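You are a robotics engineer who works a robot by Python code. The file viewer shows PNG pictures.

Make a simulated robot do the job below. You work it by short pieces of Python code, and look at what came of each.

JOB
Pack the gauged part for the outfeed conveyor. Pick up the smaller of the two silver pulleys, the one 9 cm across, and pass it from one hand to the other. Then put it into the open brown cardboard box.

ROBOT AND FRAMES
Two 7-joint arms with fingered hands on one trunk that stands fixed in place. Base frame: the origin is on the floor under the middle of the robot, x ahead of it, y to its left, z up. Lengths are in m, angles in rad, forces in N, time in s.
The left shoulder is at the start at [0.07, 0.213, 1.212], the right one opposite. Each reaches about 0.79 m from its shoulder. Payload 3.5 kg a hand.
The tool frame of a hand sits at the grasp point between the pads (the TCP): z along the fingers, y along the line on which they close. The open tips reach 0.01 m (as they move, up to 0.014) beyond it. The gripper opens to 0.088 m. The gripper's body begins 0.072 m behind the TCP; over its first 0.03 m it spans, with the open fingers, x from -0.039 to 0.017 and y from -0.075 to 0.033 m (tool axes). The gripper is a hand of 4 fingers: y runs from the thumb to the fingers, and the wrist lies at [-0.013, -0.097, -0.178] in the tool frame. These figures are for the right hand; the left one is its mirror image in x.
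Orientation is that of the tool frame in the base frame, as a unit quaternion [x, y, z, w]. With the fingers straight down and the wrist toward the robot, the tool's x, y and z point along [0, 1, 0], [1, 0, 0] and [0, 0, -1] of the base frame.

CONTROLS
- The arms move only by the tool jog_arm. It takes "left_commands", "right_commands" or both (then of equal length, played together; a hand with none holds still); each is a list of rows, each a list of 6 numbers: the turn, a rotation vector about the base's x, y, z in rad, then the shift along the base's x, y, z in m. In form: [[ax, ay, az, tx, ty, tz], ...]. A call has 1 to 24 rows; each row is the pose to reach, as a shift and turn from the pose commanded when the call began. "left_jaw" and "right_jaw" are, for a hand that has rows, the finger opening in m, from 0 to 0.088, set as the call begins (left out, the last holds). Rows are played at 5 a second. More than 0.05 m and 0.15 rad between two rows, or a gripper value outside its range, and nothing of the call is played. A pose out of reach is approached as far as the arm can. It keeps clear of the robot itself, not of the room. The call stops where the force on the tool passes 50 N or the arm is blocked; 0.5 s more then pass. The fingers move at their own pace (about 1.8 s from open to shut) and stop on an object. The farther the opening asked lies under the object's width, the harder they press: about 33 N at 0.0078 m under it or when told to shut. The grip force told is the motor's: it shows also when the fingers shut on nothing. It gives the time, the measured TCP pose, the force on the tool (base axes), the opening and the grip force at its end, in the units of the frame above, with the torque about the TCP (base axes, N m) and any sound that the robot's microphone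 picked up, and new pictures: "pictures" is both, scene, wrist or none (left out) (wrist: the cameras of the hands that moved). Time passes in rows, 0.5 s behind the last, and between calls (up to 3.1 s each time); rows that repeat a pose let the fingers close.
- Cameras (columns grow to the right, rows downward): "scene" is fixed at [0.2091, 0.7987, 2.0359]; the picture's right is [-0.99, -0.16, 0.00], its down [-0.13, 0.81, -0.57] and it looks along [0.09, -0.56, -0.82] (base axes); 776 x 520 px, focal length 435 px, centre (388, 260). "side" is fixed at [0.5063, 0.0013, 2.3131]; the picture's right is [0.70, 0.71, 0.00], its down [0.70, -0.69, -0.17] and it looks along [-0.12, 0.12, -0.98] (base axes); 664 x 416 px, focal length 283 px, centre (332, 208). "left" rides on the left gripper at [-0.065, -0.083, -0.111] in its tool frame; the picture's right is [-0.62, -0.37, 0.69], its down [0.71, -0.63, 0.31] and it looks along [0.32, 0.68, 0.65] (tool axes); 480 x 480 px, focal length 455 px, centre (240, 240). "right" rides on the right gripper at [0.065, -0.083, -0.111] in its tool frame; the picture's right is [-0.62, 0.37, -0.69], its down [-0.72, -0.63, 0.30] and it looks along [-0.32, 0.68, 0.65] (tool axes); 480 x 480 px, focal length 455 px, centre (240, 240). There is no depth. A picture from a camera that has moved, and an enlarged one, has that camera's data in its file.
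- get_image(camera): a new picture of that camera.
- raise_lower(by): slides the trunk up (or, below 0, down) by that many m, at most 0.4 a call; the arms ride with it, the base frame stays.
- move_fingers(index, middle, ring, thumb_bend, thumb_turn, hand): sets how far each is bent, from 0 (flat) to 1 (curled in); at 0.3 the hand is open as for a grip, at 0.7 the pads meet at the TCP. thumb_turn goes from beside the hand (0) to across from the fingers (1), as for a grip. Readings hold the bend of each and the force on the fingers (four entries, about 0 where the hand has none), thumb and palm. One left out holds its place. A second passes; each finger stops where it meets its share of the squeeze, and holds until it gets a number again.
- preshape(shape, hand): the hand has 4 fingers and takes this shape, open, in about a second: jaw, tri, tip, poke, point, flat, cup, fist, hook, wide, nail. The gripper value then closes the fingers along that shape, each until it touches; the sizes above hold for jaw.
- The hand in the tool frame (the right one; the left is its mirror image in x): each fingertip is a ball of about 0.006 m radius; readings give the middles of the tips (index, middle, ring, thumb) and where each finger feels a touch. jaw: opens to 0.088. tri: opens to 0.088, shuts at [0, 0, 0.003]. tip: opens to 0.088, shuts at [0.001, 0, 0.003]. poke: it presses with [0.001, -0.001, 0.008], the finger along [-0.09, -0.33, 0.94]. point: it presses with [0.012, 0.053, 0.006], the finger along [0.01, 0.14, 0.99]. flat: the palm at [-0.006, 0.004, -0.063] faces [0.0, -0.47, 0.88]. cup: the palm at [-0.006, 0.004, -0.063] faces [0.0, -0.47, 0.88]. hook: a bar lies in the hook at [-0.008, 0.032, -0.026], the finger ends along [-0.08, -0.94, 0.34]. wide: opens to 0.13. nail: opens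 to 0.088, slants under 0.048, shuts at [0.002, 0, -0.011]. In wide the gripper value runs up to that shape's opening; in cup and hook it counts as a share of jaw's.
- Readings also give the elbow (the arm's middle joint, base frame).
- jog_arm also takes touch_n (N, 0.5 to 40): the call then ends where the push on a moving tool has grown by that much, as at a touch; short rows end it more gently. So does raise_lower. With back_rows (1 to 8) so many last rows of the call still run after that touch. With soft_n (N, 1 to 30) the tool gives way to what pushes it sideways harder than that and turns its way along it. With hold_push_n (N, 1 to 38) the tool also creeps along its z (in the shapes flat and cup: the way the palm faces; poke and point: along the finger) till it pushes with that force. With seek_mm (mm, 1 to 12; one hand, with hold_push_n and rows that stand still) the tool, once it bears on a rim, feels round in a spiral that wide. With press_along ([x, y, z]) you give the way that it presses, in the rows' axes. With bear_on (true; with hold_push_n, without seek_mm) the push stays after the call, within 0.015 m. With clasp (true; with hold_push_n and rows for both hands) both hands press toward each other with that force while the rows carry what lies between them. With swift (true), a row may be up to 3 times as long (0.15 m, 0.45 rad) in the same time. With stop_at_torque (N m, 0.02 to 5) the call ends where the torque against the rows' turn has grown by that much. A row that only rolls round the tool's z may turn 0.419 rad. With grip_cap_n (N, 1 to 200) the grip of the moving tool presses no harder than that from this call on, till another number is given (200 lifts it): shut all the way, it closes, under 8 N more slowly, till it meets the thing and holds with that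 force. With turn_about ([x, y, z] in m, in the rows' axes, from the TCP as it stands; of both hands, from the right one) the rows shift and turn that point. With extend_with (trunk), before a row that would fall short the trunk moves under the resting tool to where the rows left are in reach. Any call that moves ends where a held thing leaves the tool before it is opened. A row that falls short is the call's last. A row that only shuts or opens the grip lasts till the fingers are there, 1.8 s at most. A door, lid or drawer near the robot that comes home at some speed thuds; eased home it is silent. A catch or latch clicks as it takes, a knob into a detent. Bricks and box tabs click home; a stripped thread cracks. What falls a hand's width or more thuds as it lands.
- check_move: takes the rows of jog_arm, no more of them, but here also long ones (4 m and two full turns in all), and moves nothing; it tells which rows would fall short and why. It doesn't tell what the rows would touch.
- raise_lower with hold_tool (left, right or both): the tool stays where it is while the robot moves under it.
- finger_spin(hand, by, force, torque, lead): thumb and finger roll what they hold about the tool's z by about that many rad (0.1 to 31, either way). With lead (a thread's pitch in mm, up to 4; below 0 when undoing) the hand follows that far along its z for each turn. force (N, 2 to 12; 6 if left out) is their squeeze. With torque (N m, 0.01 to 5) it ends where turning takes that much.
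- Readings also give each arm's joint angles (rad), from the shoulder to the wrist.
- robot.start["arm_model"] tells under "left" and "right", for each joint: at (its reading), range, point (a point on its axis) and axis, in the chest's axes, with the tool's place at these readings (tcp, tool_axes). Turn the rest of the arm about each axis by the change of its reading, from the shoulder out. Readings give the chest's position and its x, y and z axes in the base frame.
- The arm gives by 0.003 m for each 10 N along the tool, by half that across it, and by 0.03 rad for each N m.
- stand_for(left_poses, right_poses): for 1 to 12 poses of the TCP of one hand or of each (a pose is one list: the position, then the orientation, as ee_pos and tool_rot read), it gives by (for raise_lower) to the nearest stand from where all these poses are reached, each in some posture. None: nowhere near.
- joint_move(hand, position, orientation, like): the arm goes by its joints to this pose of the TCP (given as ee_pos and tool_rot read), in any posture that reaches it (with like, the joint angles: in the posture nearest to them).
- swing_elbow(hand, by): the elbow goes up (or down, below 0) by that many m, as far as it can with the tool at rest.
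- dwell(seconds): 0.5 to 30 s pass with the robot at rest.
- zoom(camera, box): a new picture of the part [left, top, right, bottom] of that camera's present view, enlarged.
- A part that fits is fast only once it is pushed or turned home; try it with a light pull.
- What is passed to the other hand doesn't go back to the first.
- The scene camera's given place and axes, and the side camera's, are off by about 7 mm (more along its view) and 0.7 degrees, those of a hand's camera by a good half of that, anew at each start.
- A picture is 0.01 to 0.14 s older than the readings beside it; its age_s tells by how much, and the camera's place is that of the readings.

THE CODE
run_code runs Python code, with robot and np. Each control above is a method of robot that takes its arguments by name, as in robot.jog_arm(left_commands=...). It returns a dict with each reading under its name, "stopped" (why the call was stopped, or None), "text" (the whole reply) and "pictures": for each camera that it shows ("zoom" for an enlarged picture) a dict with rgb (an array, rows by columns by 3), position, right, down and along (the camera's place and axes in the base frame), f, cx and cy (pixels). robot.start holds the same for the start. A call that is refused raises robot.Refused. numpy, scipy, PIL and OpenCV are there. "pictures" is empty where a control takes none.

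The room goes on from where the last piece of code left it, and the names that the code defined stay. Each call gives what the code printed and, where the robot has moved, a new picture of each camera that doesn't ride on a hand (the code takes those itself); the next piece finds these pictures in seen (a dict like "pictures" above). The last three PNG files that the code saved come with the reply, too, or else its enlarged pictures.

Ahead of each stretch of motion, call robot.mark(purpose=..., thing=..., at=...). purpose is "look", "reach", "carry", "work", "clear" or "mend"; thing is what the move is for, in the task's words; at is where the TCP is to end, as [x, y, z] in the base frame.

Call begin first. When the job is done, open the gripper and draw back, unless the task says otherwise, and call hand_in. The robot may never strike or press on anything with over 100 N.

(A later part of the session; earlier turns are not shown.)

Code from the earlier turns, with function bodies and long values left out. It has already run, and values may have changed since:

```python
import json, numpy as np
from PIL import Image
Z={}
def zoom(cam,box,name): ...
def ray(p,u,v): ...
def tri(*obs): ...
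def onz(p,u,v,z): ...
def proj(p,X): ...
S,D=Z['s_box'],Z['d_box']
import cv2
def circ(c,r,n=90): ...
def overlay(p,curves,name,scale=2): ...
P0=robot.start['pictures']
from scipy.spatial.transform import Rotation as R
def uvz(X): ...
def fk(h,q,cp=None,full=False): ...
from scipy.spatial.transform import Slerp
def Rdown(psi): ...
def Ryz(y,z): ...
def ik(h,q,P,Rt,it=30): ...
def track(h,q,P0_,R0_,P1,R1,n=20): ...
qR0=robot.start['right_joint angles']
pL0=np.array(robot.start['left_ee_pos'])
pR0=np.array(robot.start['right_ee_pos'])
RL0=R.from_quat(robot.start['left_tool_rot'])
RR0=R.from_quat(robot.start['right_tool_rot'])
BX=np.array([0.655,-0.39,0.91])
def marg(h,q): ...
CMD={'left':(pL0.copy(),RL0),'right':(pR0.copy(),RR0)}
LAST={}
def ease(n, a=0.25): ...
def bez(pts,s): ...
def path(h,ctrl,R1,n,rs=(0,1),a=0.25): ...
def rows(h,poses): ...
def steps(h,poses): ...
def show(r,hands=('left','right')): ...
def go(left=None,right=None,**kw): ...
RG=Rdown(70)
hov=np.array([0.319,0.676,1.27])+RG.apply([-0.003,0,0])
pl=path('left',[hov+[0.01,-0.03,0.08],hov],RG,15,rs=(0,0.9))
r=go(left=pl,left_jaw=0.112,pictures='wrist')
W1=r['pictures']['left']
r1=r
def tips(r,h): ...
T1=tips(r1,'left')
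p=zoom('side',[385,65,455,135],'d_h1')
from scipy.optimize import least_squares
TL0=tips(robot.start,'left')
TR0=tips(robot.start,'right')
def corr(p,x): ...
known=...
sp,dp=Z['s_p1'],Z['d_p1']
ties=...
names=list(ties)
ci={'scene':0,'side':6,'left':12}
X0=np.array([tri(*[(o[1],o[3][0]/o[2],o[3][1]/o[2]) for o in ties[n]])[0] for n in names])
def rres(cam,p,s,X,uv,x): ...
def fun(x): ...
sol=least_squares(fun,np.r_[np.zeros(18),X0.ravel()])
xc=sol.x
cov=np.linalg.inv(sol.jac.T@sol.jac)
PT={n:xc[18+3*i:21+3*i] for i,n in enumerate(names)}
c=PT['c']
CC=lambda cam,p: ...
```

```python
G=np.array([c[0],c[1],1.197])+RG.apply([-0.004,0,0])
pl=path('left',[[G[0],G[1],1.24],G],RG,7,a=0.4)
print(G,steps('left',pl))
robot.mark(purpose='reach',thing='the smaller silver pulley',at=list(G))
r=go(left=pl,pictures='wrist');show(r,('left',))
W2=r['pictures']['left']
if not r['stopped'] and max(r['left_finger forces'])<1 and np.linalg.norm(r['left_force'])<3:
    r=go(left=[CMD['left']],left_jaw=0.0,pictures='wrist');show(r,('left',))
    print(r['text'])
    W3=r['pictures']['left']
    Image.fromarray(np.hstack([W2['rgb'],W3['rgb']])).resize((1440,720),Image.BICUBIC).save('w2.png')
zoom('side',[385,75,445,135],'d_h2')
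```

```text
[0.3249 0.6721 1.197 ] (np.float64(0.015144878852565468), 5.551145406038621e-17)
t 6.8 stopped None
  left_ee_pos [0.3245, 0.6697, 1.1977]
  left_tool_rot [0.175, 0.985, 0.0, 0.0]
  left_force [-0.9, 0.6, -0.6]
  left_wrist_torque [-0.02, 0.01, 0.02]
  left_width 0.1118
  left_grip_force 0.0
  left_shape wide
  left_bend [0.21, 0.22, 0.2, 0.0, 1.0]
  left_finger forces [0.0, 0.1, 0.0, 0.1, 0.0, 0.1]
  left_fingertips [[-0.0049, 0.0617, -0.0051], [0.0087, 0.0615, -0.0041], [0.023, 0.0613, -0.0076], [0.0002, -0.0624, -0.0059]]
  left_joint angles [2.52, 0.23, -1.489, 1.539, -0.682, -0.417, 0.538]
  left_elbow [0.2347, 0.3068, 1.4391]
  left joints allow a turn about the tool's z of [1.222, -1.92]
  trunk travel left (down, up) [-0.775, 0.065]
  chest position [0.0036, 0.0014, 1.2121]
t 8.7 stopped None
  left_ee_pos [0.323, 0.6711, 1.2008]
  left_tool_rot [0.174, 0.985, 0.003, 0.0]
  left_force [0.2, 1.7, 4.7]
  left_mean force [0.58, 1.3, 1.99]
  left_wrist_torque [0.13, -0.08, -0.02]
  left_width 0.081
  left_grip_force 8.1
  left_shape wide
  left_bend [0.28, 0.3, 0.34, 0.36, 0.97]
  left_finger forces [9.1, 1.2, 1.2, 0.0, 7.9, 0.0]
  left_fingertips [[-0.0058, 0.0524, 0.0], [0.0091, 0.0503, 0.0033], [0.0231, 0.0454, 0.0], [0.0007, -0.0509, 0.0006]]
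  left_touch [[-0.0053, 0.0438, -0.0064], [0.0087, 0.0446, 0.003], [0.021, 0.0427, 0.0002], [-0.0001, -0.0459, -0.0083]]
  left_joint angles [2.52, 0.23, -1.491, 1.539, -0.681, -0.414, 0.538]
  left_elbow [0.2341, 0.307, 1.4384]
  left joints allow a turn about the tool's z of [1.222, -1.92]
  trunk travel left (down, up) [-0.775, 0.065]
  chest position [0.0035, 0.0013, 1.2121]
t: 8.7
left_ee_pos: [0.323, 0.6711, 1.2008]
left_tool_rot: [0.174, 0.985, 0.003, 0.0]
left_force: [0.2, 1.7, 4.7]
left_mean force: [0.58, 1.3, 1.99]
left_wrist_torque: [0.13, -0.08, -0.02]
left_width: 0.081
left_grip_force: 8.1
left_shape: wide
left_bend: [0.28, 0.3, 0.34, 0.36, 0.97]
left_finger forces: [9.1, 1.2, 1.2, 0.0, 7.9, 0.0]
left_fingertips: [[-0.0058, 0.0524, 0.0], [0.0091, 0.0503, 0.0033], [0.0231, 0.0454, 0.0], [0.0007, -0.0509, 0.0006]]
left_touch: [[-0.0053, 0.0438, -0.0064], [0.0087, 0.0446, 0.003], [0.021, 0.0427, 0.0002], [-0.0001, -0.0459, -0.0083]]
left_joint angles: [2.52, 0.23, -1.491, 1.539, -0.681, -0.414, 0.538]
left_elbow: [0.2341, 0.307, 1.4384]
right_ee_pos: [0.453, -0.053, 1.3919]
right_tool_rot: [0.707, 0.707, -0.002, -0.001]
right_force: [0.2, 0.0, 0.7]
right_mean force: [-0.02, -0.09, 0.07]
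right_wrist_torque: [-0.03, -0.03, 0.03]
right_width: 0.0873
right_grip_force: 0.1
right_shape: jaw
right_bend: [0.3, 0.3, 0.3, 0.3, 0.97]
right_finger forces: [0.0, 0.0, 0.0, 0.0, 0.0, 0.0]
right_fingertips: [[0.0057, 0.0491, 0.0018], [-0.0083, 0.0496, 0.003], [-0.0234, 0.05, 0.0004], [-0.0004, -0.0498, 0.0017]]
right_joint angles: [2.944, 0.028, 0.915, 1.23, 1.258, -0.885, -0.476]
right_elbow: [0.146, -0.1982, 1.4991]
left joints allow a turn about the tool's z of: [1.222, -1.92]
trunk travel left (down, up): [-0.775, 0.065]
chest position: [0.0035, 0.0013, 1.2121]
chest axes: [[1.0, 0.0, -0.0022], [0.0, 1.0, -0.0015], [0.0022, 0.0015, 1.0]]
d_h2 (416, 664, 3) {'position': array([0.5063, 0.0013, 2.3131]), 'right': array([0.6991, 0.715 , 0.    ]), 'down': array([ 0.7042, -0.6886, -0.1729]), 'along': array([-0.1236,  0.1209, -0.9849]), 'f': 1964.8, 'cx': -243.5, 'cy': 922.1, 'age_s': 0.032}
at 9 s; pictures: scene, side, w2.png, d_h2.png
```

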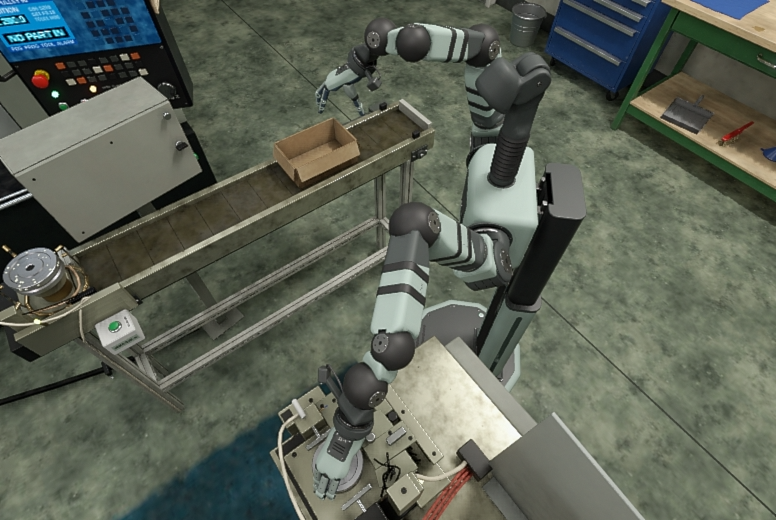

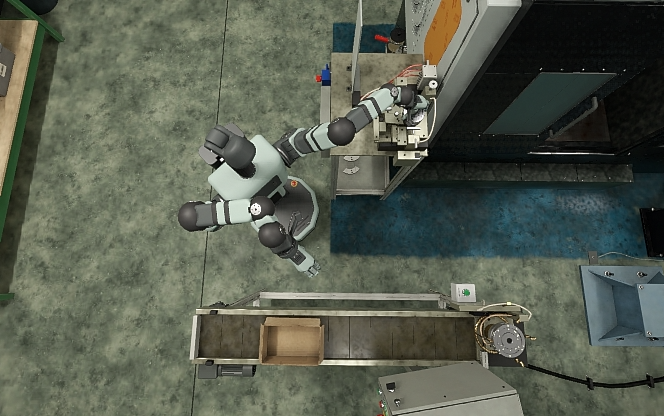

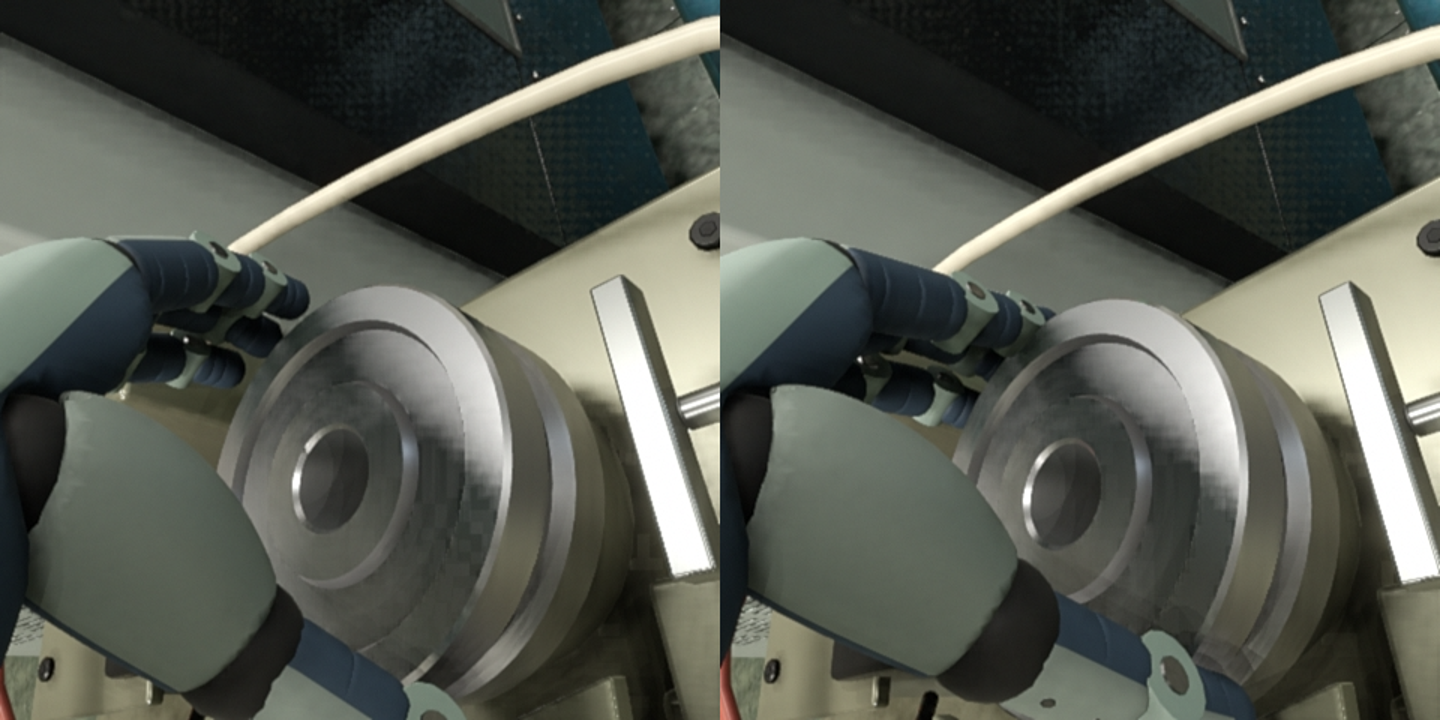

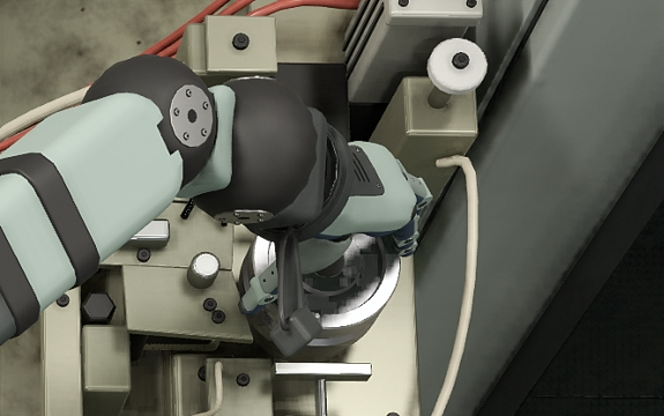

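```python
r=robot.get_image(camera='left');print(r['text'])
W4=r['pictures']['left']
if 'left_grip_force' not in r:
    r=robot.dwell(seconds=0.5);show(r,('left',))
```

```text
taken
t 9.2 stopped None
  left_ee_pos [0.3257, 0.673, 1.2021]
  left_tool_rot [0.174, 0.985, 0.004, 0.001]
  left_force [1.7, 2.3, 4.4]
  left_mean force [1.4, 2.4, 4.66]
  left_wrist_torque [0.15, -0.1, 0.02]
  left_width 0.0819
  left_grip_force 9.9
  left_shape wide
  left_bend [0.28, 0.31, 0.34, 0.35, 0.97]
  left_finger forces [11.7, 1.4, 0.8, 0.1, 9.8, 0.0]
  left_fingertips [[-0.0051, 0.0505, 0.0023], [0.0094, 0.0485, 0.0036], [0.0232, 0.0454, 0.0006], [0.0007, -0.0509, 0.0006]]
  left_touch [[-0.0053, 0.0426, -0.0054], [0.0087, 0.0441, 0.0033], [0.0223, 0.041, -0.0006], [-0.0002, -0.0461, -0.0064]]
  left_joint angles [2.52, 0.229, -1.491, 1.538, -0.681, -0.414, 0.538]
  left_elbow [0.2341, 0.307, 1.4384]
  trunk travel left (down, up) [-0.775, 0.065]
  chest position [0.0036, 0.0014, 1.2121]
at 9 s; pictures: scene, side
```

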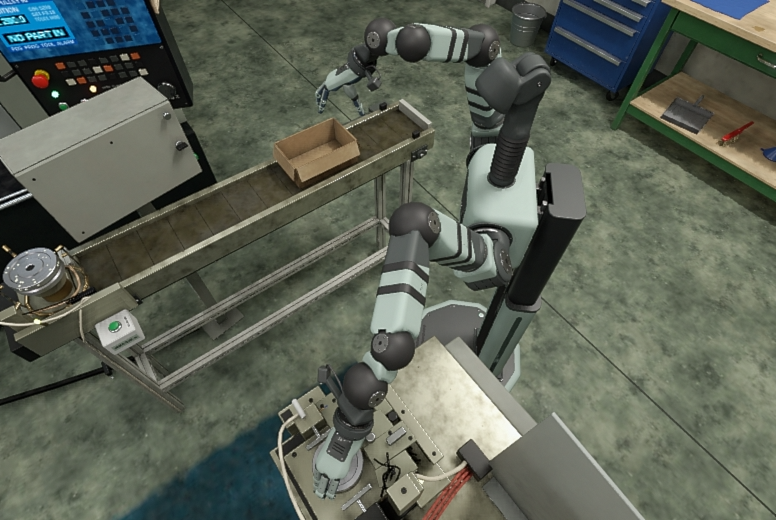

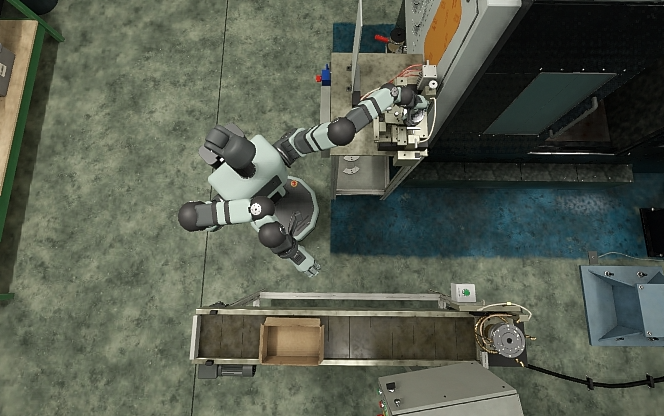

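```python
H=np.array([0.5,0.03,1.22])
robot.mark(purpose='carry',thing='the smaller silver pulley',at=list(H))
pl=[(G+[0,0,dz],RG) for dz in (0.002,0.005,0.009,0.014,0.019,0.023)]
r=go(left=pl,pictures='wrist');show(r,('left',))
W5=r['pictures']['left']
Image.fromarray(np.hstack([W4['rgb'],W5['rgb']])).resize((1440,720),Image.BICUBIC).save('w2.png')
```

```text
t 10.9 stopped None
  left_ee_pos [0.3233, 0.6711, 1.222]
  left_tool_rot [0.174, 0.985, 0.0, 0.0]
  left_force [0.2, 0.0, -5.4]
  left_wrist_torque [0.02, -0.01, 0.03]
  left_width 0.0826
  left_grip_force 23.2
  left_shape wide
  left_bend [0.3, 0.31, 0.34, 0.3, 0.97]
  left_finger forces [11.6, 5.0, 3.6, 0.0, 19.8, 0.0]
  left_fingertips [[-0.0061, 0.0499, 0.0015], [0.0094, 0.0485, 0.0036], [0.0232, 0.0454, 0.0006], [-0.0005, -0.0497, 0.0012]]
  left_touch [[-0.0061, 0.0449, -0.0071], [0.0079, 0.0452, 0.0032], [0.0213, 0.0422, -0.0006], [0.0, -0.0453, -0.0051]]
  left_joint angles [2.559, 0.227, -1.501, 1.487, -0.693, -0.489, 0.548]
  left_elbow [0.2274, 0.307, 1.4463]
  left joints allow a turn about the tool's z of [1.222, -1.745]
  trunk travel left (down, up) [-0.775, 0.065]
  chest position [0.0023, 0.0029, 1.2121]
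at 11 s; pictures: scene, side, w2.png
```

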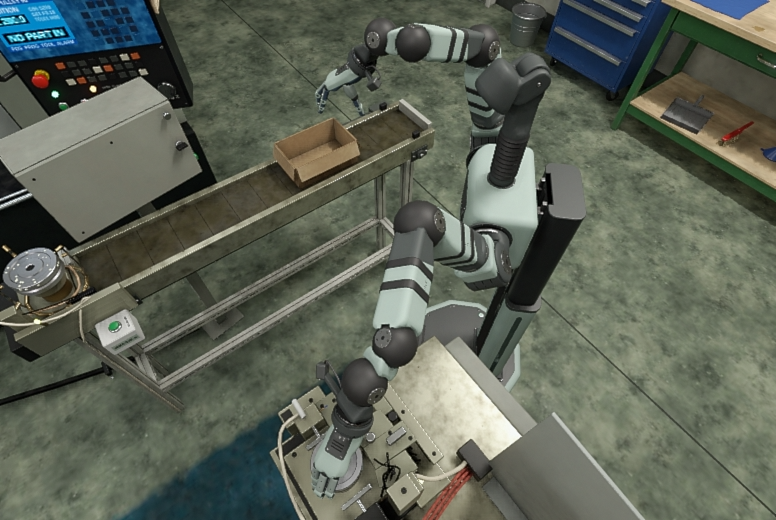

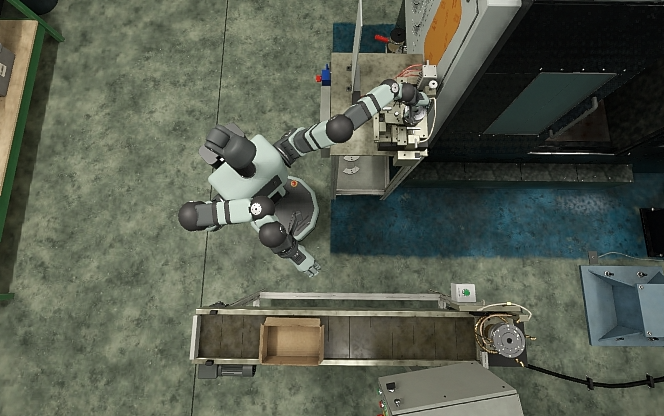

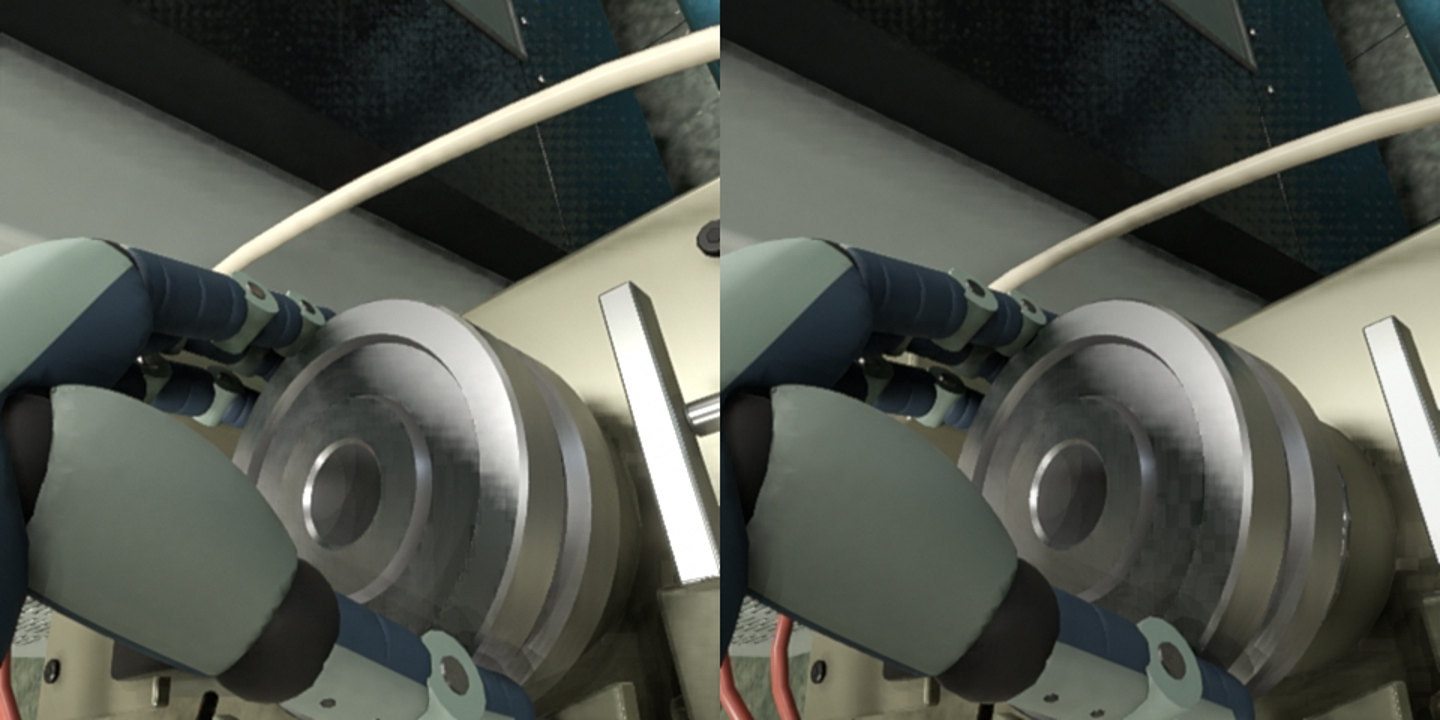

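```python
r=robot.get_image(camera='left');W6=r['pictures']['left'];print({k:v for k,v in r.items() if k!='pictures'})
def shift(a,b,box=(195,285,300,380)):
    ga=cv2.cvtColor(a['rgb'],cv2.COLOR_RGB2GRAY).astype(np.float32);gb=cv2.cvtColor(b['rgb'],cv2.COLOR_RGB2GRAY).astype(np.float32)
    f=lambda g:cv2.GaussianBlur(g,(0,0),1)-cv2.GaussianBlur(g,(0,0),4)
    ga,gb=f(ga),f(gb);l,t,rr,bb=box
    m=cv2.matchTemplate(gb[t-25:bb+25,l-25:rr+25],ga[t:bb,l:rr],cv2.TM_CCOEFF_NORMED)
    m=cv2.resize(m,None,fx=10,fy=10,interpolation=cv2.INTER_CUBIC);_,v,_,loc=cv2.minMaxLoc(m)
    return (np.array(loc)-4.5)/10-25,round(v,2)
print(shift(W2,W3),shift(W3,W4),shift(W4,W5),shift(W5,W6))
ya=lambda a:[np.cos(np.radians(a)),0,np.sin(np.radians(a))]
for a,b,tilt in ((-55,35,0),(-55,35,20),(-70,20,20),(-90,0,0),(-90,0,20),(-70,20,35)):
    Rb=R.from_euler('x',tilt,degrees=True)
    RLh=Rb*Ryz(ya(a),[0,-1,0]);RRh=Rb*Ryz(ya(b),[0,1,0])
    ql,wl,tl=track('left',LAST['r']['left_joint angles'],G+[0,0,0.023],RG,H,RLh,15)
    qr,wr,tr_=track('right',qR0,pR0,RR0,H+RRh.apply([0,0,-0.1]),RRh,15)
    qr,wr2,_=track('right',qr,H+RRh.apply([0,0,-0.1]),RRh,H,RRh,4)
    qb,wb,tb=track('right',qr,H,RRh,BX+[0,0,0.17],Rdown(35),15)
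    print(a,b,tilt,RLh.apply([0,0,1]),np.round([wl,wr,wr2,wb],3),np.round([tl,tr_,tb],1),'\n ',ql,qr,'\n  rot',np.degrees([(RLh*RG.inv()).magnitude(),(RRh*RR0.inv()).magnitude(),(RRh*Rdown(35).inv()).magnitude()]))
```

```text
{'stopped': None, 'text': 'taken', 'taken': ''}
(array([7.55, 9.65]), 0.92) (array([-0.15,  0.25]), 1.0) (array([4.15, 0.25]), 0.93) (array([-0.15,  0.25]), 1.0)
-55 35 0 [ 0. -1. -0.] [0. 0. 0. 0.] [1.5 2.3 1.6] 
  [ 2.6478 -0.0267 -0.2415  1.8965 -1.165  -0.1314  1.6598] [ 1.5991  0.7501  1.1761  1.9643 -0.7296  0.1165 -0.684 ] 
  rot [90.9762 95.2348 90.    ]
-55 35 20 [ 0.     -0.9397 -0.342 ] [0. 0. 0. 0.] [1.4 2.8 1.7] 
  [ 2.7558 -0.2758 -0.3431  1.8084 -1.1383 -0.2908  1.8002] [ 1.3374  0.5827  1.245   1.8253 -1.0957  0.0541 -0.7059] 
  rot [ 71.3881 113.7208 110.    ]
-70 20 20 [-0.     -0.9397 -0.342 ] [0. 0. 0. 0.] [1.6 2.6 1.6] 
  [ 2.7293 -0.1718 -0.2369  1.685  -1.0858 -0.5323  2.0669] [ 1.4084  0.6558  1.2329  1.9465 -0.9475  0.1928 -0.4886] 
  rot [ 70.     111.2425 110.685 ]
-90 0 0 [ 0. -1.  0.] [0. 0. 0. 0.] [1.9 1.8 1.8] 
  [ 2.5459  0.2843  0.1314  1.638  -0.895  -0.7382  2.2102] [ 1.8076  0.8337  1.2358  2.1141 -0.1977  0.3344  0.0578] 
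  rot [91.7279 90.0001 95.188 ]
-90 0 20 [ 0.     -0.9397 -0.342 ] [0. 0. 0. 0.] [1.9 2.3 1.8] 
  [ 2.6462  0.057   0.0398  1.5295 -0.8992 -0.9019  2.3579] [ 1.5206  0.7525  1.251   2.0568 -0.6622  0.307  -0.091 ] 
  rot [ 72.4491 110.0001 113.6731]
-70 20 35 [ 0.     -0.8192 -0.5736] [0. 0. 0. 0.] [1.7 2.9 1.7] 
  [ 2.7637 -0.3251 -0.2766  1.5822 -1.0821 -0.6818  2.158 ] [ 1.2145  0.5082  1.3244  1.8203 -1.1628  0.1124 -0.4838] 
  rot [ 55.     125.9325 125.5097]
at 11 s; pictures: none, as the robot has not moved
```

```python
H=np.array([0.5,0.04,1.22])
RLh=Ryz(ya(-78),[0,-1,0]);RRh=Ryz(ya(37),[0,1,0])
pc_l=np.array([0.003,0,0.013])   # pulley middle in left tool frame
PC=H+RLh.apply(pc_l)
pre=PC-RRh.apply([-0.004,0,0.02+0.065])
pl=path('left',[G+[0,0,0.17],[0.42,0.52,1.36],[0.5,0.25,1.23],H],RLh,24,rs=(0.15,0.97),a=0.22)
pr=path('right',[[0.48,-0.12,1.33],[0.5,-0.12,1.23],pre],RRh,24,rs=(0,0.9),a=0.22)
print(steps('left',pl),steps('right',pr))
print(robot.check_move(left_commands=rows('left',pl),right_commands=rows('right',pr))['text'])
q=LAST['r']['left_joint angles'];qr=LAST['r']['right_joint angles']
for (p,rr),(p2,r2) in zip(pl,pr):
    q,e=ik('left',q,p,rr);qr,e2=ik('right',qr,p2,r2)
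    print(p.round(3),rr.inv().apply([0,0,-1]).round(2),q.round(2),round(e,3),'|',p2.round(3),qr.round(2),round(e2,3))
```

```text
(np.float64(0.036730045059518435), 0.09650622624925566) (np.float64(0.01068003249219819), 0.09333217497449149)
every row is in reach
left fingertips at the last pose, as now bent (base frame): [[0.515, 0.036, 1.173], [0.5, 0.035, 1.171], [0.486, 0.038, 1.172], [0.488, 0.037, 1.27]]
right fingertips at the last pose, as now bent (base frame): [[0.529, -0.058, 1.257], [0.538, -0.057, 1.247], [0.546, -0.06, 1.235], [0.453, -0.059, 1.194]]
[0.325 0.672 1.228] [0. 0. 1.] [ 2.56  0.24 -1.49  1.45 -0.69 -0.51  0.56] 0.0 | [ 0.454 -0.055  1.391] [ 2.93  0.05  0.94  1.25  1.24 -0.86 -0.45] 0.0
[0.326 0.67  1.243] [0. 0. 1.] [ 2.58  0.23 -1.5   1.41 -0.7  -0.56  0.58] 0.0 | [ 0.455 -0.058  1.388] [ 2.92  0.11  0.98  1.31  1.23 -0.8  -0.41] 0.0
[0.329 0.665 1.264] [0. 0. 1.] [ 2.61  0.22 -1.5   1.37 -0.72 -0.62  0.6 ] 0.0 | [ 0.457 -0.062  1.383] [ 2.9   0.2   1.03  1.39  1.19 -0.74 -0.36] 0.0
[0.336 0.652 1.288] [0. 0. 1.] [ 2.63  0.19 -1.49  1.33 -0.73 -0.69  0.64] 0.0 | [ 0.459 -0.067  1.377] [ 2.88  0.31  1.08  1.48  1.15 -0.66 -0.3 ] 0.0
[0.35  0.626 1.308] [0. 0. 1.] [ 2.65  0.12 -1.47  1.33 -0.75 -0.75  0.69] 0.0 | [ 0.462 -0.073  1.369] [ 2.85  0.43  1.12  1.59  1.09 -0.58 -0.24] 0.0
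[0.365 0.594 1.318] [0.03 0.09 1.  ] [ 2.69  0.12 -1.39  1.26 -0.79 -0.91  0.8 ] 0.0 | [ 0.465 -0.079  1.361] [ 2.81  0.54  1.16  1.69  1.03 -0.5  -0.19] 0.0
[0.38  0.561 1.321] [0.05 0.18 0.98] [ 2.73  0.12 -1.29  1.22 -0.82 -1.04  0.91] 0.0 | [ 0.468 -0.085  1.352] [ 2.78  0.65  1.18  1.78  0.96 -0.42 -0.16] 0.0
[0.394 0.527 1.32 ] [0.08 0.27 0.96] [ 2.77  0.13 -1.17  1.21 -0.83 -1.15  1.01] 0.0 | [ 0.471 -0.089  1.343] [ 2.73  0.76  1.19  1.86  0.89 -0.35 -0.15] 0.0
[0.407 0.493 1.316] [0.1  0.36 0.93] [ 2.8   0.14 -1.05  1.21 -0.84 -1.23  1.12] 0.0 | [ 0.474 -0.094  1.334] [ 2.68  0.85  1.19  1.93  0.8  -0.29 -0.15] 0.0
[0.419 0.459 1.31 ] [0.12 0.45 0.89] [ 2.83  0.16 -0.93  1.23 -0.83 -1.3   1.22] 0.0 | [ 0.476 -0.097  1.324] [ 2.63  0.94  1.19  1.99  0.71 -0.23 -0.16] 0.0
[0.431 0.425 1.302] [0.14 0.53 0.84] [ 2.85  0.18 -0.81  1.27 -0.82 -1.34  1.31] 0.0 | [ 0.479 -0.1    1.314] [ 2.56  1.03  1.19  2.04  0.61 -0.18 -0.19] 0.0
[0.441 0.39  1.294] [0.16 0.6  0.78] [ 2.87  0.2  -0.7   1.31 -0.81 -1.35  1.4 ] 0.0 | [ 0.482 -0.102  1.304] [ 2.49  1.1   1.18  2.08  0.5  -0.13 -0.23] 0.0
[0.451 0.356 1.285] [0.17 0.67 0.72] [ 2.88  0.23 -0.59  1.36 -0.79 -1.34  1.48] 0.0 | [ 0.484 -0.104  1.294] [ 2.41  1.16  1.16  2.1   0.37 -0.1  -0.28] 0.0
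[0.46  0.322 1.276] [0.19 0.74 0.65] [ 2.89  0.26 -0.49  1.41 -0.77 -1.32  1.56] 0.0 | [ 0.487 -0.104  1.283] [ 2.32  1.2   1.14  2.12  0.23 -0.08 -0.34] 0.0
[0.469 0.287 1.267] [0.2  0.8  0.57] [ 2.88  0.29 -0.4   1.46 -0.75 -1.27  1.63] 0.0 | [ 0.489 -0.103  1.273] [ 2.23  1.23  1.12  2.13  0.07 -0.07 -0.4 ] 0.0
[0.476 0.252 1.258] [0.21 0.85 0.49] [ 2.86  0.32 -0.32  1.52 -0.74 -1.2   1.69] 0.0 | [ 0.491 -0.101  1.263] [ 2.12  1.23  1.1   2.12 -0.1  -0.08 -0.45] 0.0
[0.483 0.217 1.249] [0.21 0.89 0.4 ] [ 2.84  0.34 -0.24  1.57 -0.73 -1.13  1.74] 0.0 | [ 0.493 -0.098  1.253] [ 2.02  1.21  1.08  2.1  -0.27 -0.09 -0.5 ] 0.0
[0.489 0.182 1.241] [0.22 0.92 0.31] [ 2.81  0.36 -0.16  1.62 -0.73 -1.03  1.79] 0.0 | [ 0.494 -0.093  1.243] [ 1.91  1.17  1.06  2.07 -0.44 -0.11 -0.54] 0.0
[0.493 0.146 1.234] [0.22 0.95 0.22] [ 2.76  0.37 -0.08  1.67 -0.73 -0.93  1.83] 0.0 | [ 0.495 -0.086  1.235] [ 1.8   1.12  1.06  2.04 -0.6  -0.13 -0.57] 0.0
[0.497 0.112 1.228] [0.21 0.97 0.13] [ 2.71  0.38 -0.01  1.71 -0.73 -0.83  1.86] 0.0 | [ 0.496 -0.078  1.229] [ 1.7   1.05  1.07  1.99 -0.74 -0.15 -0.59] 0.0
[0.499 0.084 1.224] [0.21 0.98 0.06] [ 2.67  0.38  0.05  1.74 -0.74 -0.74  1.88] 0.0 | [ 0.495 -0.07   1.226] [ 1.69  1.03  1.07  1.99 -0.75 -0.13 -0.6 ] 0.0
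[0.5   0.062 1.222] [0.21 0.98 0.  ] [ 2.63  0.38  0.1   1.76 -0.74 -0.67  1.89] 0.0 | [ 0.495 -0.064  1.224] [ 1.68  1.01  1.07  2.   -0.76 -0.12 -0.62] 0.0
[0.5   0.048 1.22 ] [0.21 0.98 0.  ] [ 2.62  0.35  0.13  1.77 -0.73 -0.64  1.9 ] 0.0 | [ 0.495 -0.06   1.223] [ 1.68  1.    1.07  2.   -0.76 -0.11 -0.62] 0.0
[0.5  0.04 1.22] [0.21 0.98 0.  ] [ 2.62  0.34  0.14  1.77 -0.73 -0.62  1.91] 0.0 | [ 0.495 -0.058  1.223] [ 1.67  1.    1.07  2.   -0.76 -0.1  -0.63] 0.0
at 11 s; pictures: scene, side
```

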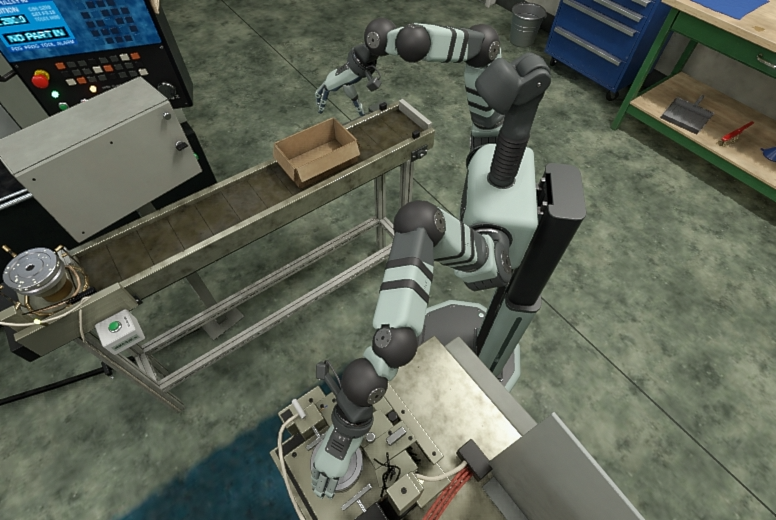

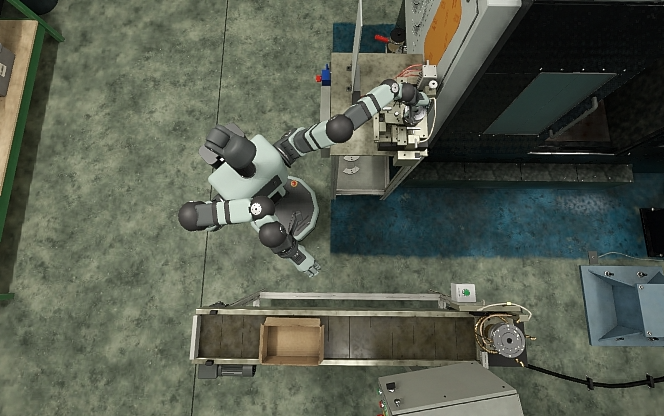

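```python
pr=path('right',[[0.48,-0.09,1.33],[0.497,-0.10,1.225],pre],RRh,24,rs=(0,0.92),a=0.22)
robot.mark(purpose='carry',thing='the smaller silver pulley, to pass it to the right hand',at=list(H))
r=robot.preshape(shape='wide',hand='right');show(r,('left',))
if r['left_grip_force']>15 and r['left_force'][2]<-3.5 and r['left_touch'][3][2]<-0.003:
    r=go(left=pl,right=pr,right_jaw=0.114,pictures='wrist');show(r)
    r2=r;WL=r['pictures']['left'];WR=r['pictures']['right']
    print(shift(W5,WL))
    Image.fromarray(np.hstack([WL['rgb'],WR['rgb']])).resize((1440,720),Image.BICUBIC).save('w2.png')
```

```text
t 11.8 stopped None
  left_ee_pos [0.3233, 0.6707, 1.2218]
  left_tool_rot [0.173, 0.985, 0.0, 0.0]
  left_force [0.5, 0.7, -6.2]
  left_wrist_torque [0.0, -0.02, -0.03]
  left_width 0.0825
  left_grip_force 30.7
  left_shape wide
  left_bend [0.31, 0.31, 0.35, 0.38, 0.97]
  left_finger forces [16.2, 7.3, 4.8, 0.0, 27.2, 0.1]
  left_fingertips [[-0.0049, 0.0488, 0.0025], [0.0094, 0.0485, 0.0036], [0.0232, 0.0454, 0.0006], [0.0002, -0.049, 0.0009]]
  left_touch [[-0.0047, 0.0447, -0.0056], [0.009, 0.0446, 0.0028], [0.0225, 0.0421, -0.0005], [0.0003, -0.0449, -0.0044]]
  left_joint angles [2.559, 0.225, -1.501, 1.489, -0.693, -0.487, 0.548]
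  left_elbow [0.2274, 0.307, 1.4463]
  trunk travel left (down, up) [-0.775, 0.065]
  chest position [0.0025, 0.0029, 1.2121]
t 17.8 stopped None
  left_ee_pos [0.4991, 0.0374, 1.2215]
  left_tool_rot [0.074, 0.705, -0.701, 0.071]
  left_force [-0.7, -0.9, -5.2]
  left_wrist_torque [0.06, -0.05, 0.01]
  left_width 0.0831
  left_grip_force 32.7
  left_shape wide
  left_bend [0.3, 0.31, 0.34, 0.4, 0.97]
  left_finger forces [18.6, 9.6, 7.2, 0.0, 27.3, 0.0]
  left_fingertips [[-0.004, 0.05, 0.002], [0.0101, 0.0486, 0.0026], [0.0239, 0.0457, 0.0012], [0.0, -0.0481, 0.0031]]
  left_touch [[-0.0037, 0.0456, -0.004], [0.0086, 0.0464, 0.0033], [0.0221, 0.0427, 0.0013], [-0.0004, -0.0447, -0.0016]]
  left_joint angles [2.644, 0.358, 0.168, 1.789, -0.684, -0.632, 1.901]
  left_elbow [0.2298, 0.3134, 1.4413]
  right_ee_pos [0.4919, -0.0594, 1.2241]
  right_tool_rot [0.316, 0.631, 0.634, -0.315]
  right_force [-0.1, 0.3, 0.6]
  right_wrist_torque [0.02, 0.01, -0.01]
  right_width 0.1136
  right_grip_force 0.1
  right_shape wide
  right_bend [0.21, 0.21, 0.19, 0.0, 1.0]
  right_finger forces [0.0, 0.0, 0.1, 0.0, 0.0, 0.1]
  right_fingertips [[0.0044, 0.0624, -0.0056], [-0.009, 0.0632, -0.0048], [-0.0236, 0.0635, -0.0075], [-0.0001, -0.0635, -0.0059]]
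  right_joint angles [1.662, 1.026, 1.105, 2.035, -0.737, -0.096, -0.644]
  right_elbow [0.2475, -0.4518, 1.2133]
  left joints allow a turn about the tool's z of [3.665, -2.618]
  right joints allow a turn about the tool's z of [4.363, -1.571]
  trunk travel left (down, up) [-0.775, 0.065]
  chest position [0.0066, -0.0008, 1.2111]
(array([2.85, 0.45]), 0.71)
at 18 s; pictures: scene, side, w2.png
```

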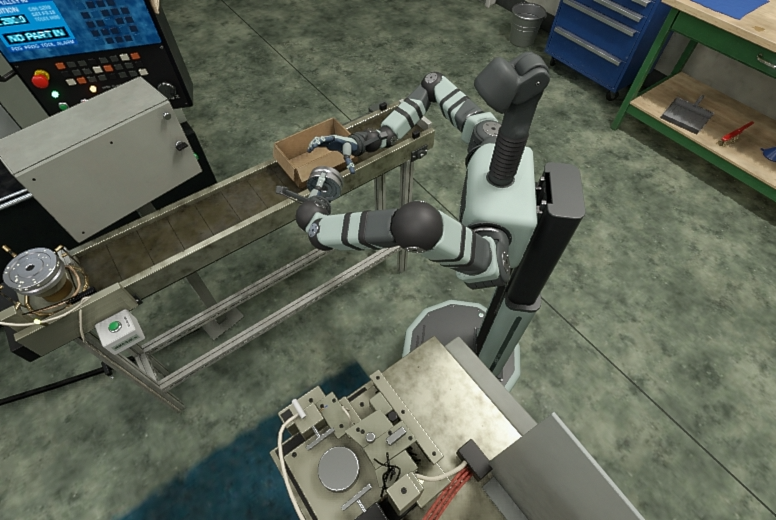

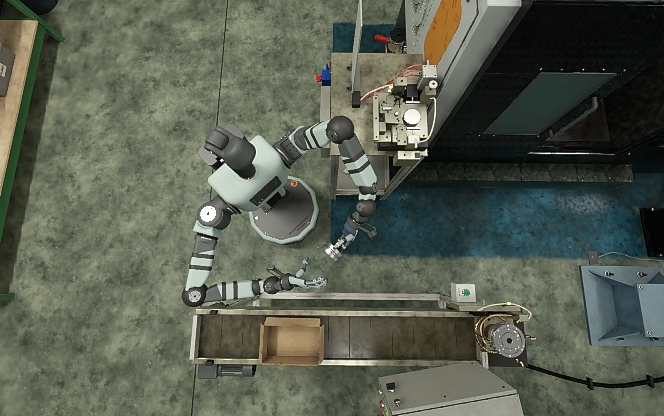

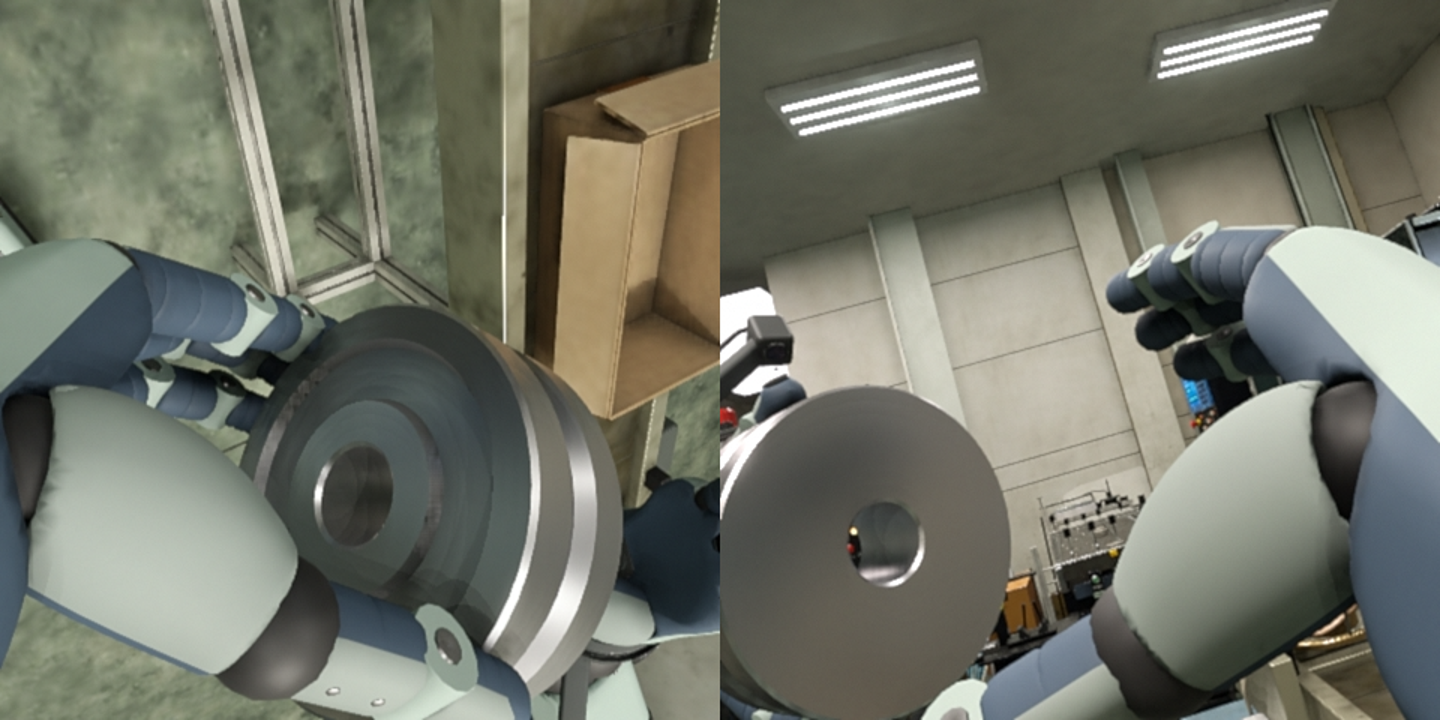

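```python
TLh=tips(r2,'left');TRh=tips(r2,'right')
pLm=np.array(r2['left_ee_pos']);RLm=R.from_quat(r2['left_tool_rot'])
pRm=np.array(r2['right_ee_pos']);RRm=R.from_quat(r2['right_tool_rot'])
def circ3(cen,n,r,N=90):
    n=np.array(n)/np.linalg.norm(n);a=np.cross(n,[0.3,0.1,1]);a/=np.linalg.norm(a);b=np.cross(n,a)
    t=np.linspace(0,2*np.pi,N);return cen+r*(np.outer(np.cos(t),a)+np.outer(np.sin(t),b))
n0=RLm.apply([0,0,1]);f0=pLm+RLm.apply([0.003,0,-0.004])
cur=[(circ3(f0+n0*d,n0,rr),col) for d,rr,col in [(0,0.044,(255,0,0)),(0,0.011,(255,0,0)),(0.039,0.045,(0,255,0)),(0.04,0.011,(0,255,0))]]
overlay(CC('left',WL),cur+[([t],(255,255,0)) for t in TLh],'oL',2)
overlay(WR,cur+[([t],(255,255,0)) for t in list(TRh)+list(TLh)],'oR',2)
p=zoom('side',[295,228,365,298],'d_ho');overlay(CC('side',p),cur+[([t],(255,255,0)) for t in list(TRh)+list(TLh)],'d_ho',2)
```

```text
d_ho (416, 664, 3) {'position': array([0.5063, 0.0013, 2.3131]), 'right': array([0.6991, 0.715 , 0.    ]), 'down': array([ 0.7042, -0.6886, -0.1729]), 'along': array([-0.1236,  0.1209, -0.9849]), 'f': 1684.1, 'cx': 343.9, 'cy': -118.9, 'age_s': 0.024}
at 18 s; pictures: oL.png, oR.png, d_ho.png
```

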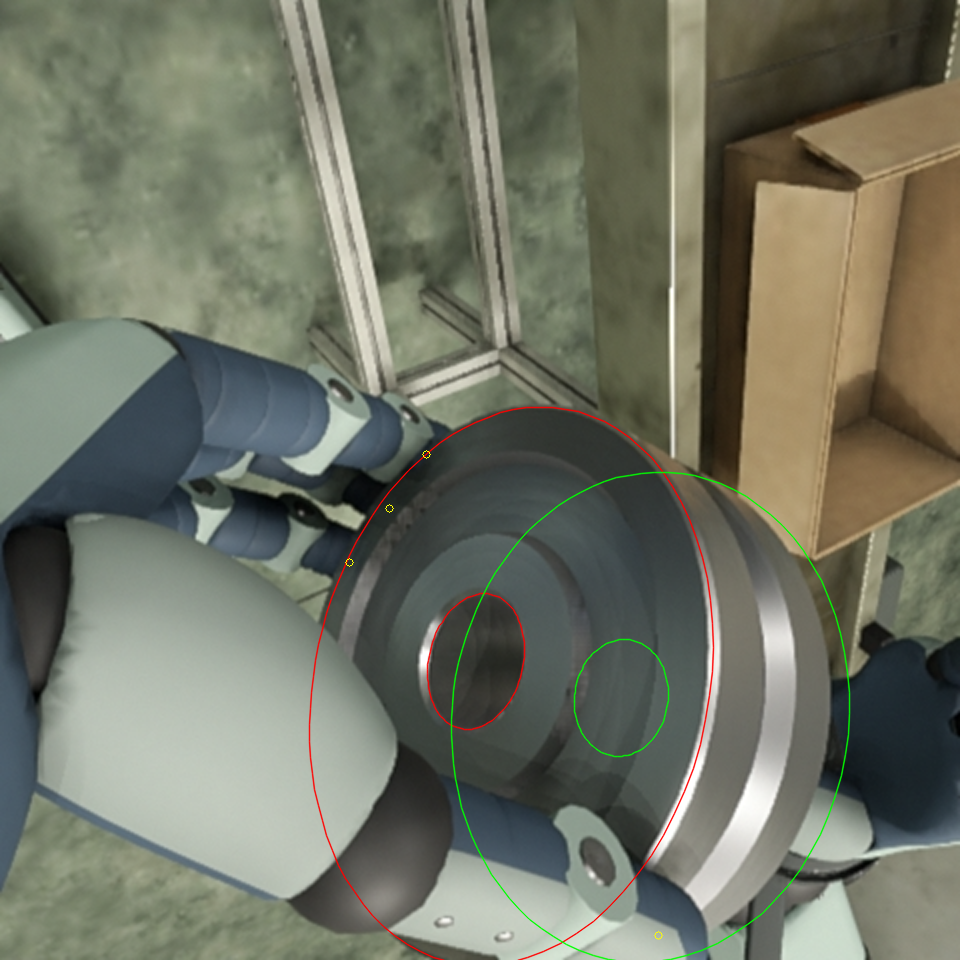

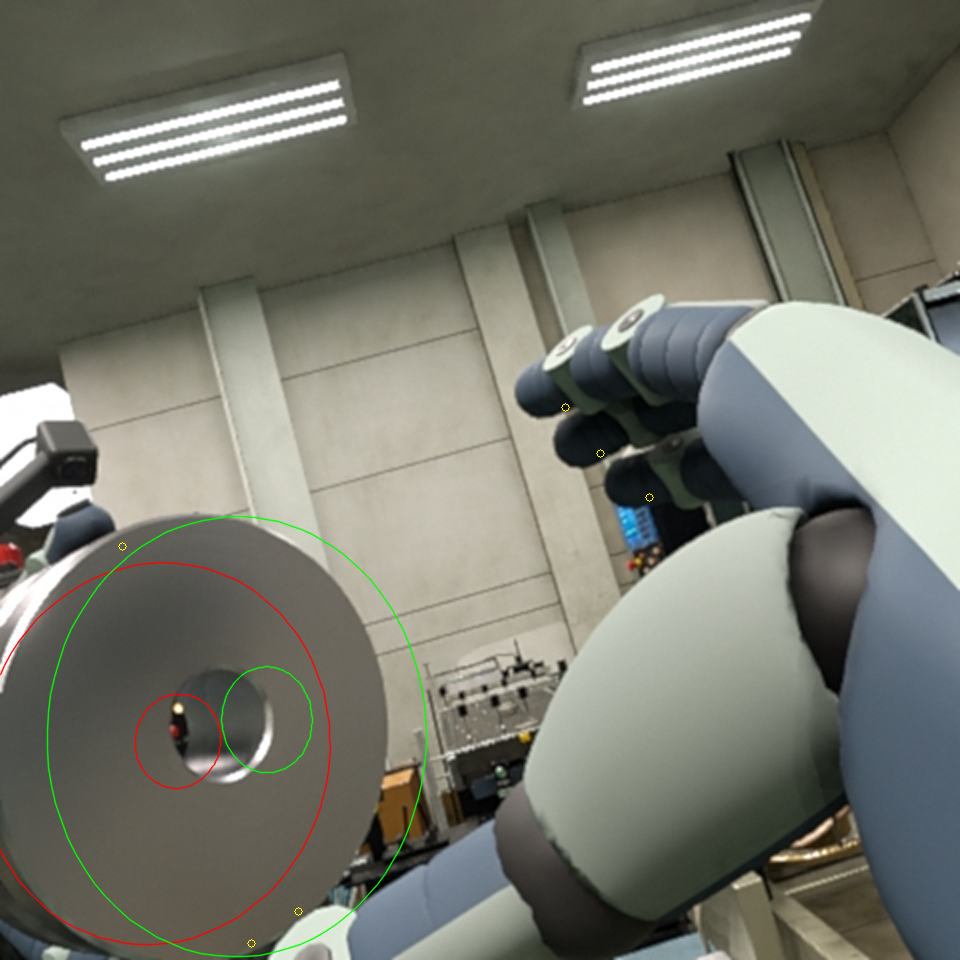

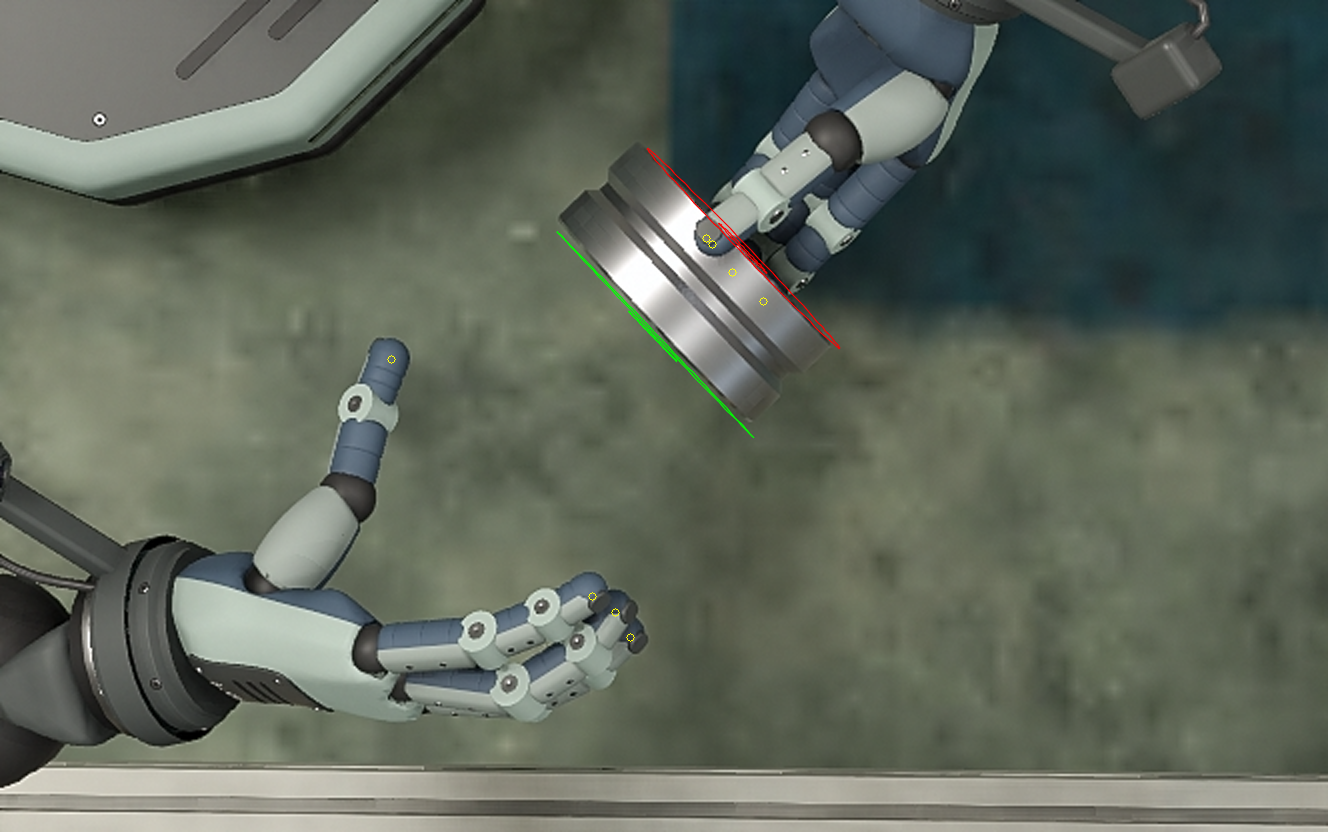

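```python
WLc=CC('left',WL);Dh=CC('side',Z['d_ho'])
def plane_r(p,uv,cen,n):
    o,d=ray(p,uv[0]/2,uv[1]/2);X=o+d*((cen-o)@n)/(d@n);return X-cen
def unpack(x):
    n=R.from_rotvec([x[9],0,x[10]]).apply(n0);return x[6:9],n,x[11],x[12]
def f2(x):
    wr=corr(WR,x[:6]);f,n,th,rad=unpack(x);far=f+n*th
    r=[x[:3]/0.003,x[3:6]/0.005,[(rad-0.045)/0.001]]
    for X,uv,s in list(zip(TRh[:3],[(541,390),(581,440),(631,481)],[0.001]*3))+[(TLh[3],(88,527),0.002)]:
        o,d=ray(wr,uv[0]/2,uv[1]/2);r.append(np.cross(X-o,d)/s)
    for uv in [(200,514),(300,553),(360,625),(386,720),(370,830),(310,912),(100,548)]:
        r.append([(np.linalg.norm(plane_r(wr,uv,far-n*0.001,n))-rad)/0.0007])
    r.append(plane_r(wr,(222,726),far,n)/0.0007)
    r.append(plane_r(WLc,(473,661),f,n)/0.0012)
    for uv in [(540,407),(660,470),(708,650),(690,780),(648,862),(440,447),(350,565)]:
        r.append([(np.linalg.norm(plane_r(WLc,uv,f,n))-(rad-0.0007))/0.0012])
    for cen,uvs in ((f,[(643,143),(835,345)]),(far,[(558,218),(750,421)])):
        v=cen-Dh['position'];side=np.cross(v,n);side/=np.linalg.norm(side)
        for uv in uvs:
            o,d=ray(Dh,uv[0]/2,uv[1]/2)
            r.append(min([np.cross(cen+s*side*(rad-0.0005)+np.r_[x[13:15],0]-o,d) for s in (1,-1)],key=np.linalg.norm)/0.0006)
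    r.append(x[13:15]/0.001)
    return np.concatenate(r)
s2=least_squares(f2,np.r_[np.zeros(6),f0,0,0,0.037,0.045,0,0]);xr=s2.x[:6]
f,n,th,rad=unpack(s2.x);far=f+n*th
print(s2.x,np.sqrt(np.mean(s2.fun**2)));print('far',far,'n',n,'th',th,'in right tool',RRm.inv().apply(far-pRm),RRm.inv().apply(n),'left tool',RLm.inv().apply(f-pLm),RLm.inv().apply(n))
print('cmd vs meas',CMD['right'][0]-pRm,CMD['left'][0]-pLm)
cur=[(circ3(f+n*d,n,rr),col) for d,rr,col in [(0,rad-0.001,(255,0,0)),(0,0.011,(255,0,0)),(th-0.001,rad,(0,255,0)),(th,0.011,(0,255,0))]]
overlay(corr(WR,xr),cur+[([t],(255,255,0)) for t in list(TRh)+list(TLh)],'oR',2)
```

```text
[ 0.0044  0.0023  0.0051 -0.0008  0.0043  0.0001  0.4948  0.0405  1.2202
  0.0115 -0.011   0.0355  0.0446 -0.0009  0.0007] 0.7511436138281274
far [0.4942 0.005  1.2196] n [-0.0146 -0.9997 -0.0176] th 0.03547546507895838 in right tool [-0.0051 -0.0011  0.0644] [-0.0046 -0.0178 -0.9998] left tool [ 0.0045  0.0004 -0.003 ] [0.0131 0.009  0.9999]
cmd vs meas [ 0.0028  0.0014 -0.0015] [ 0.0009  0.0026 -0.0015]
at 18 s; pictures: oR.png
```

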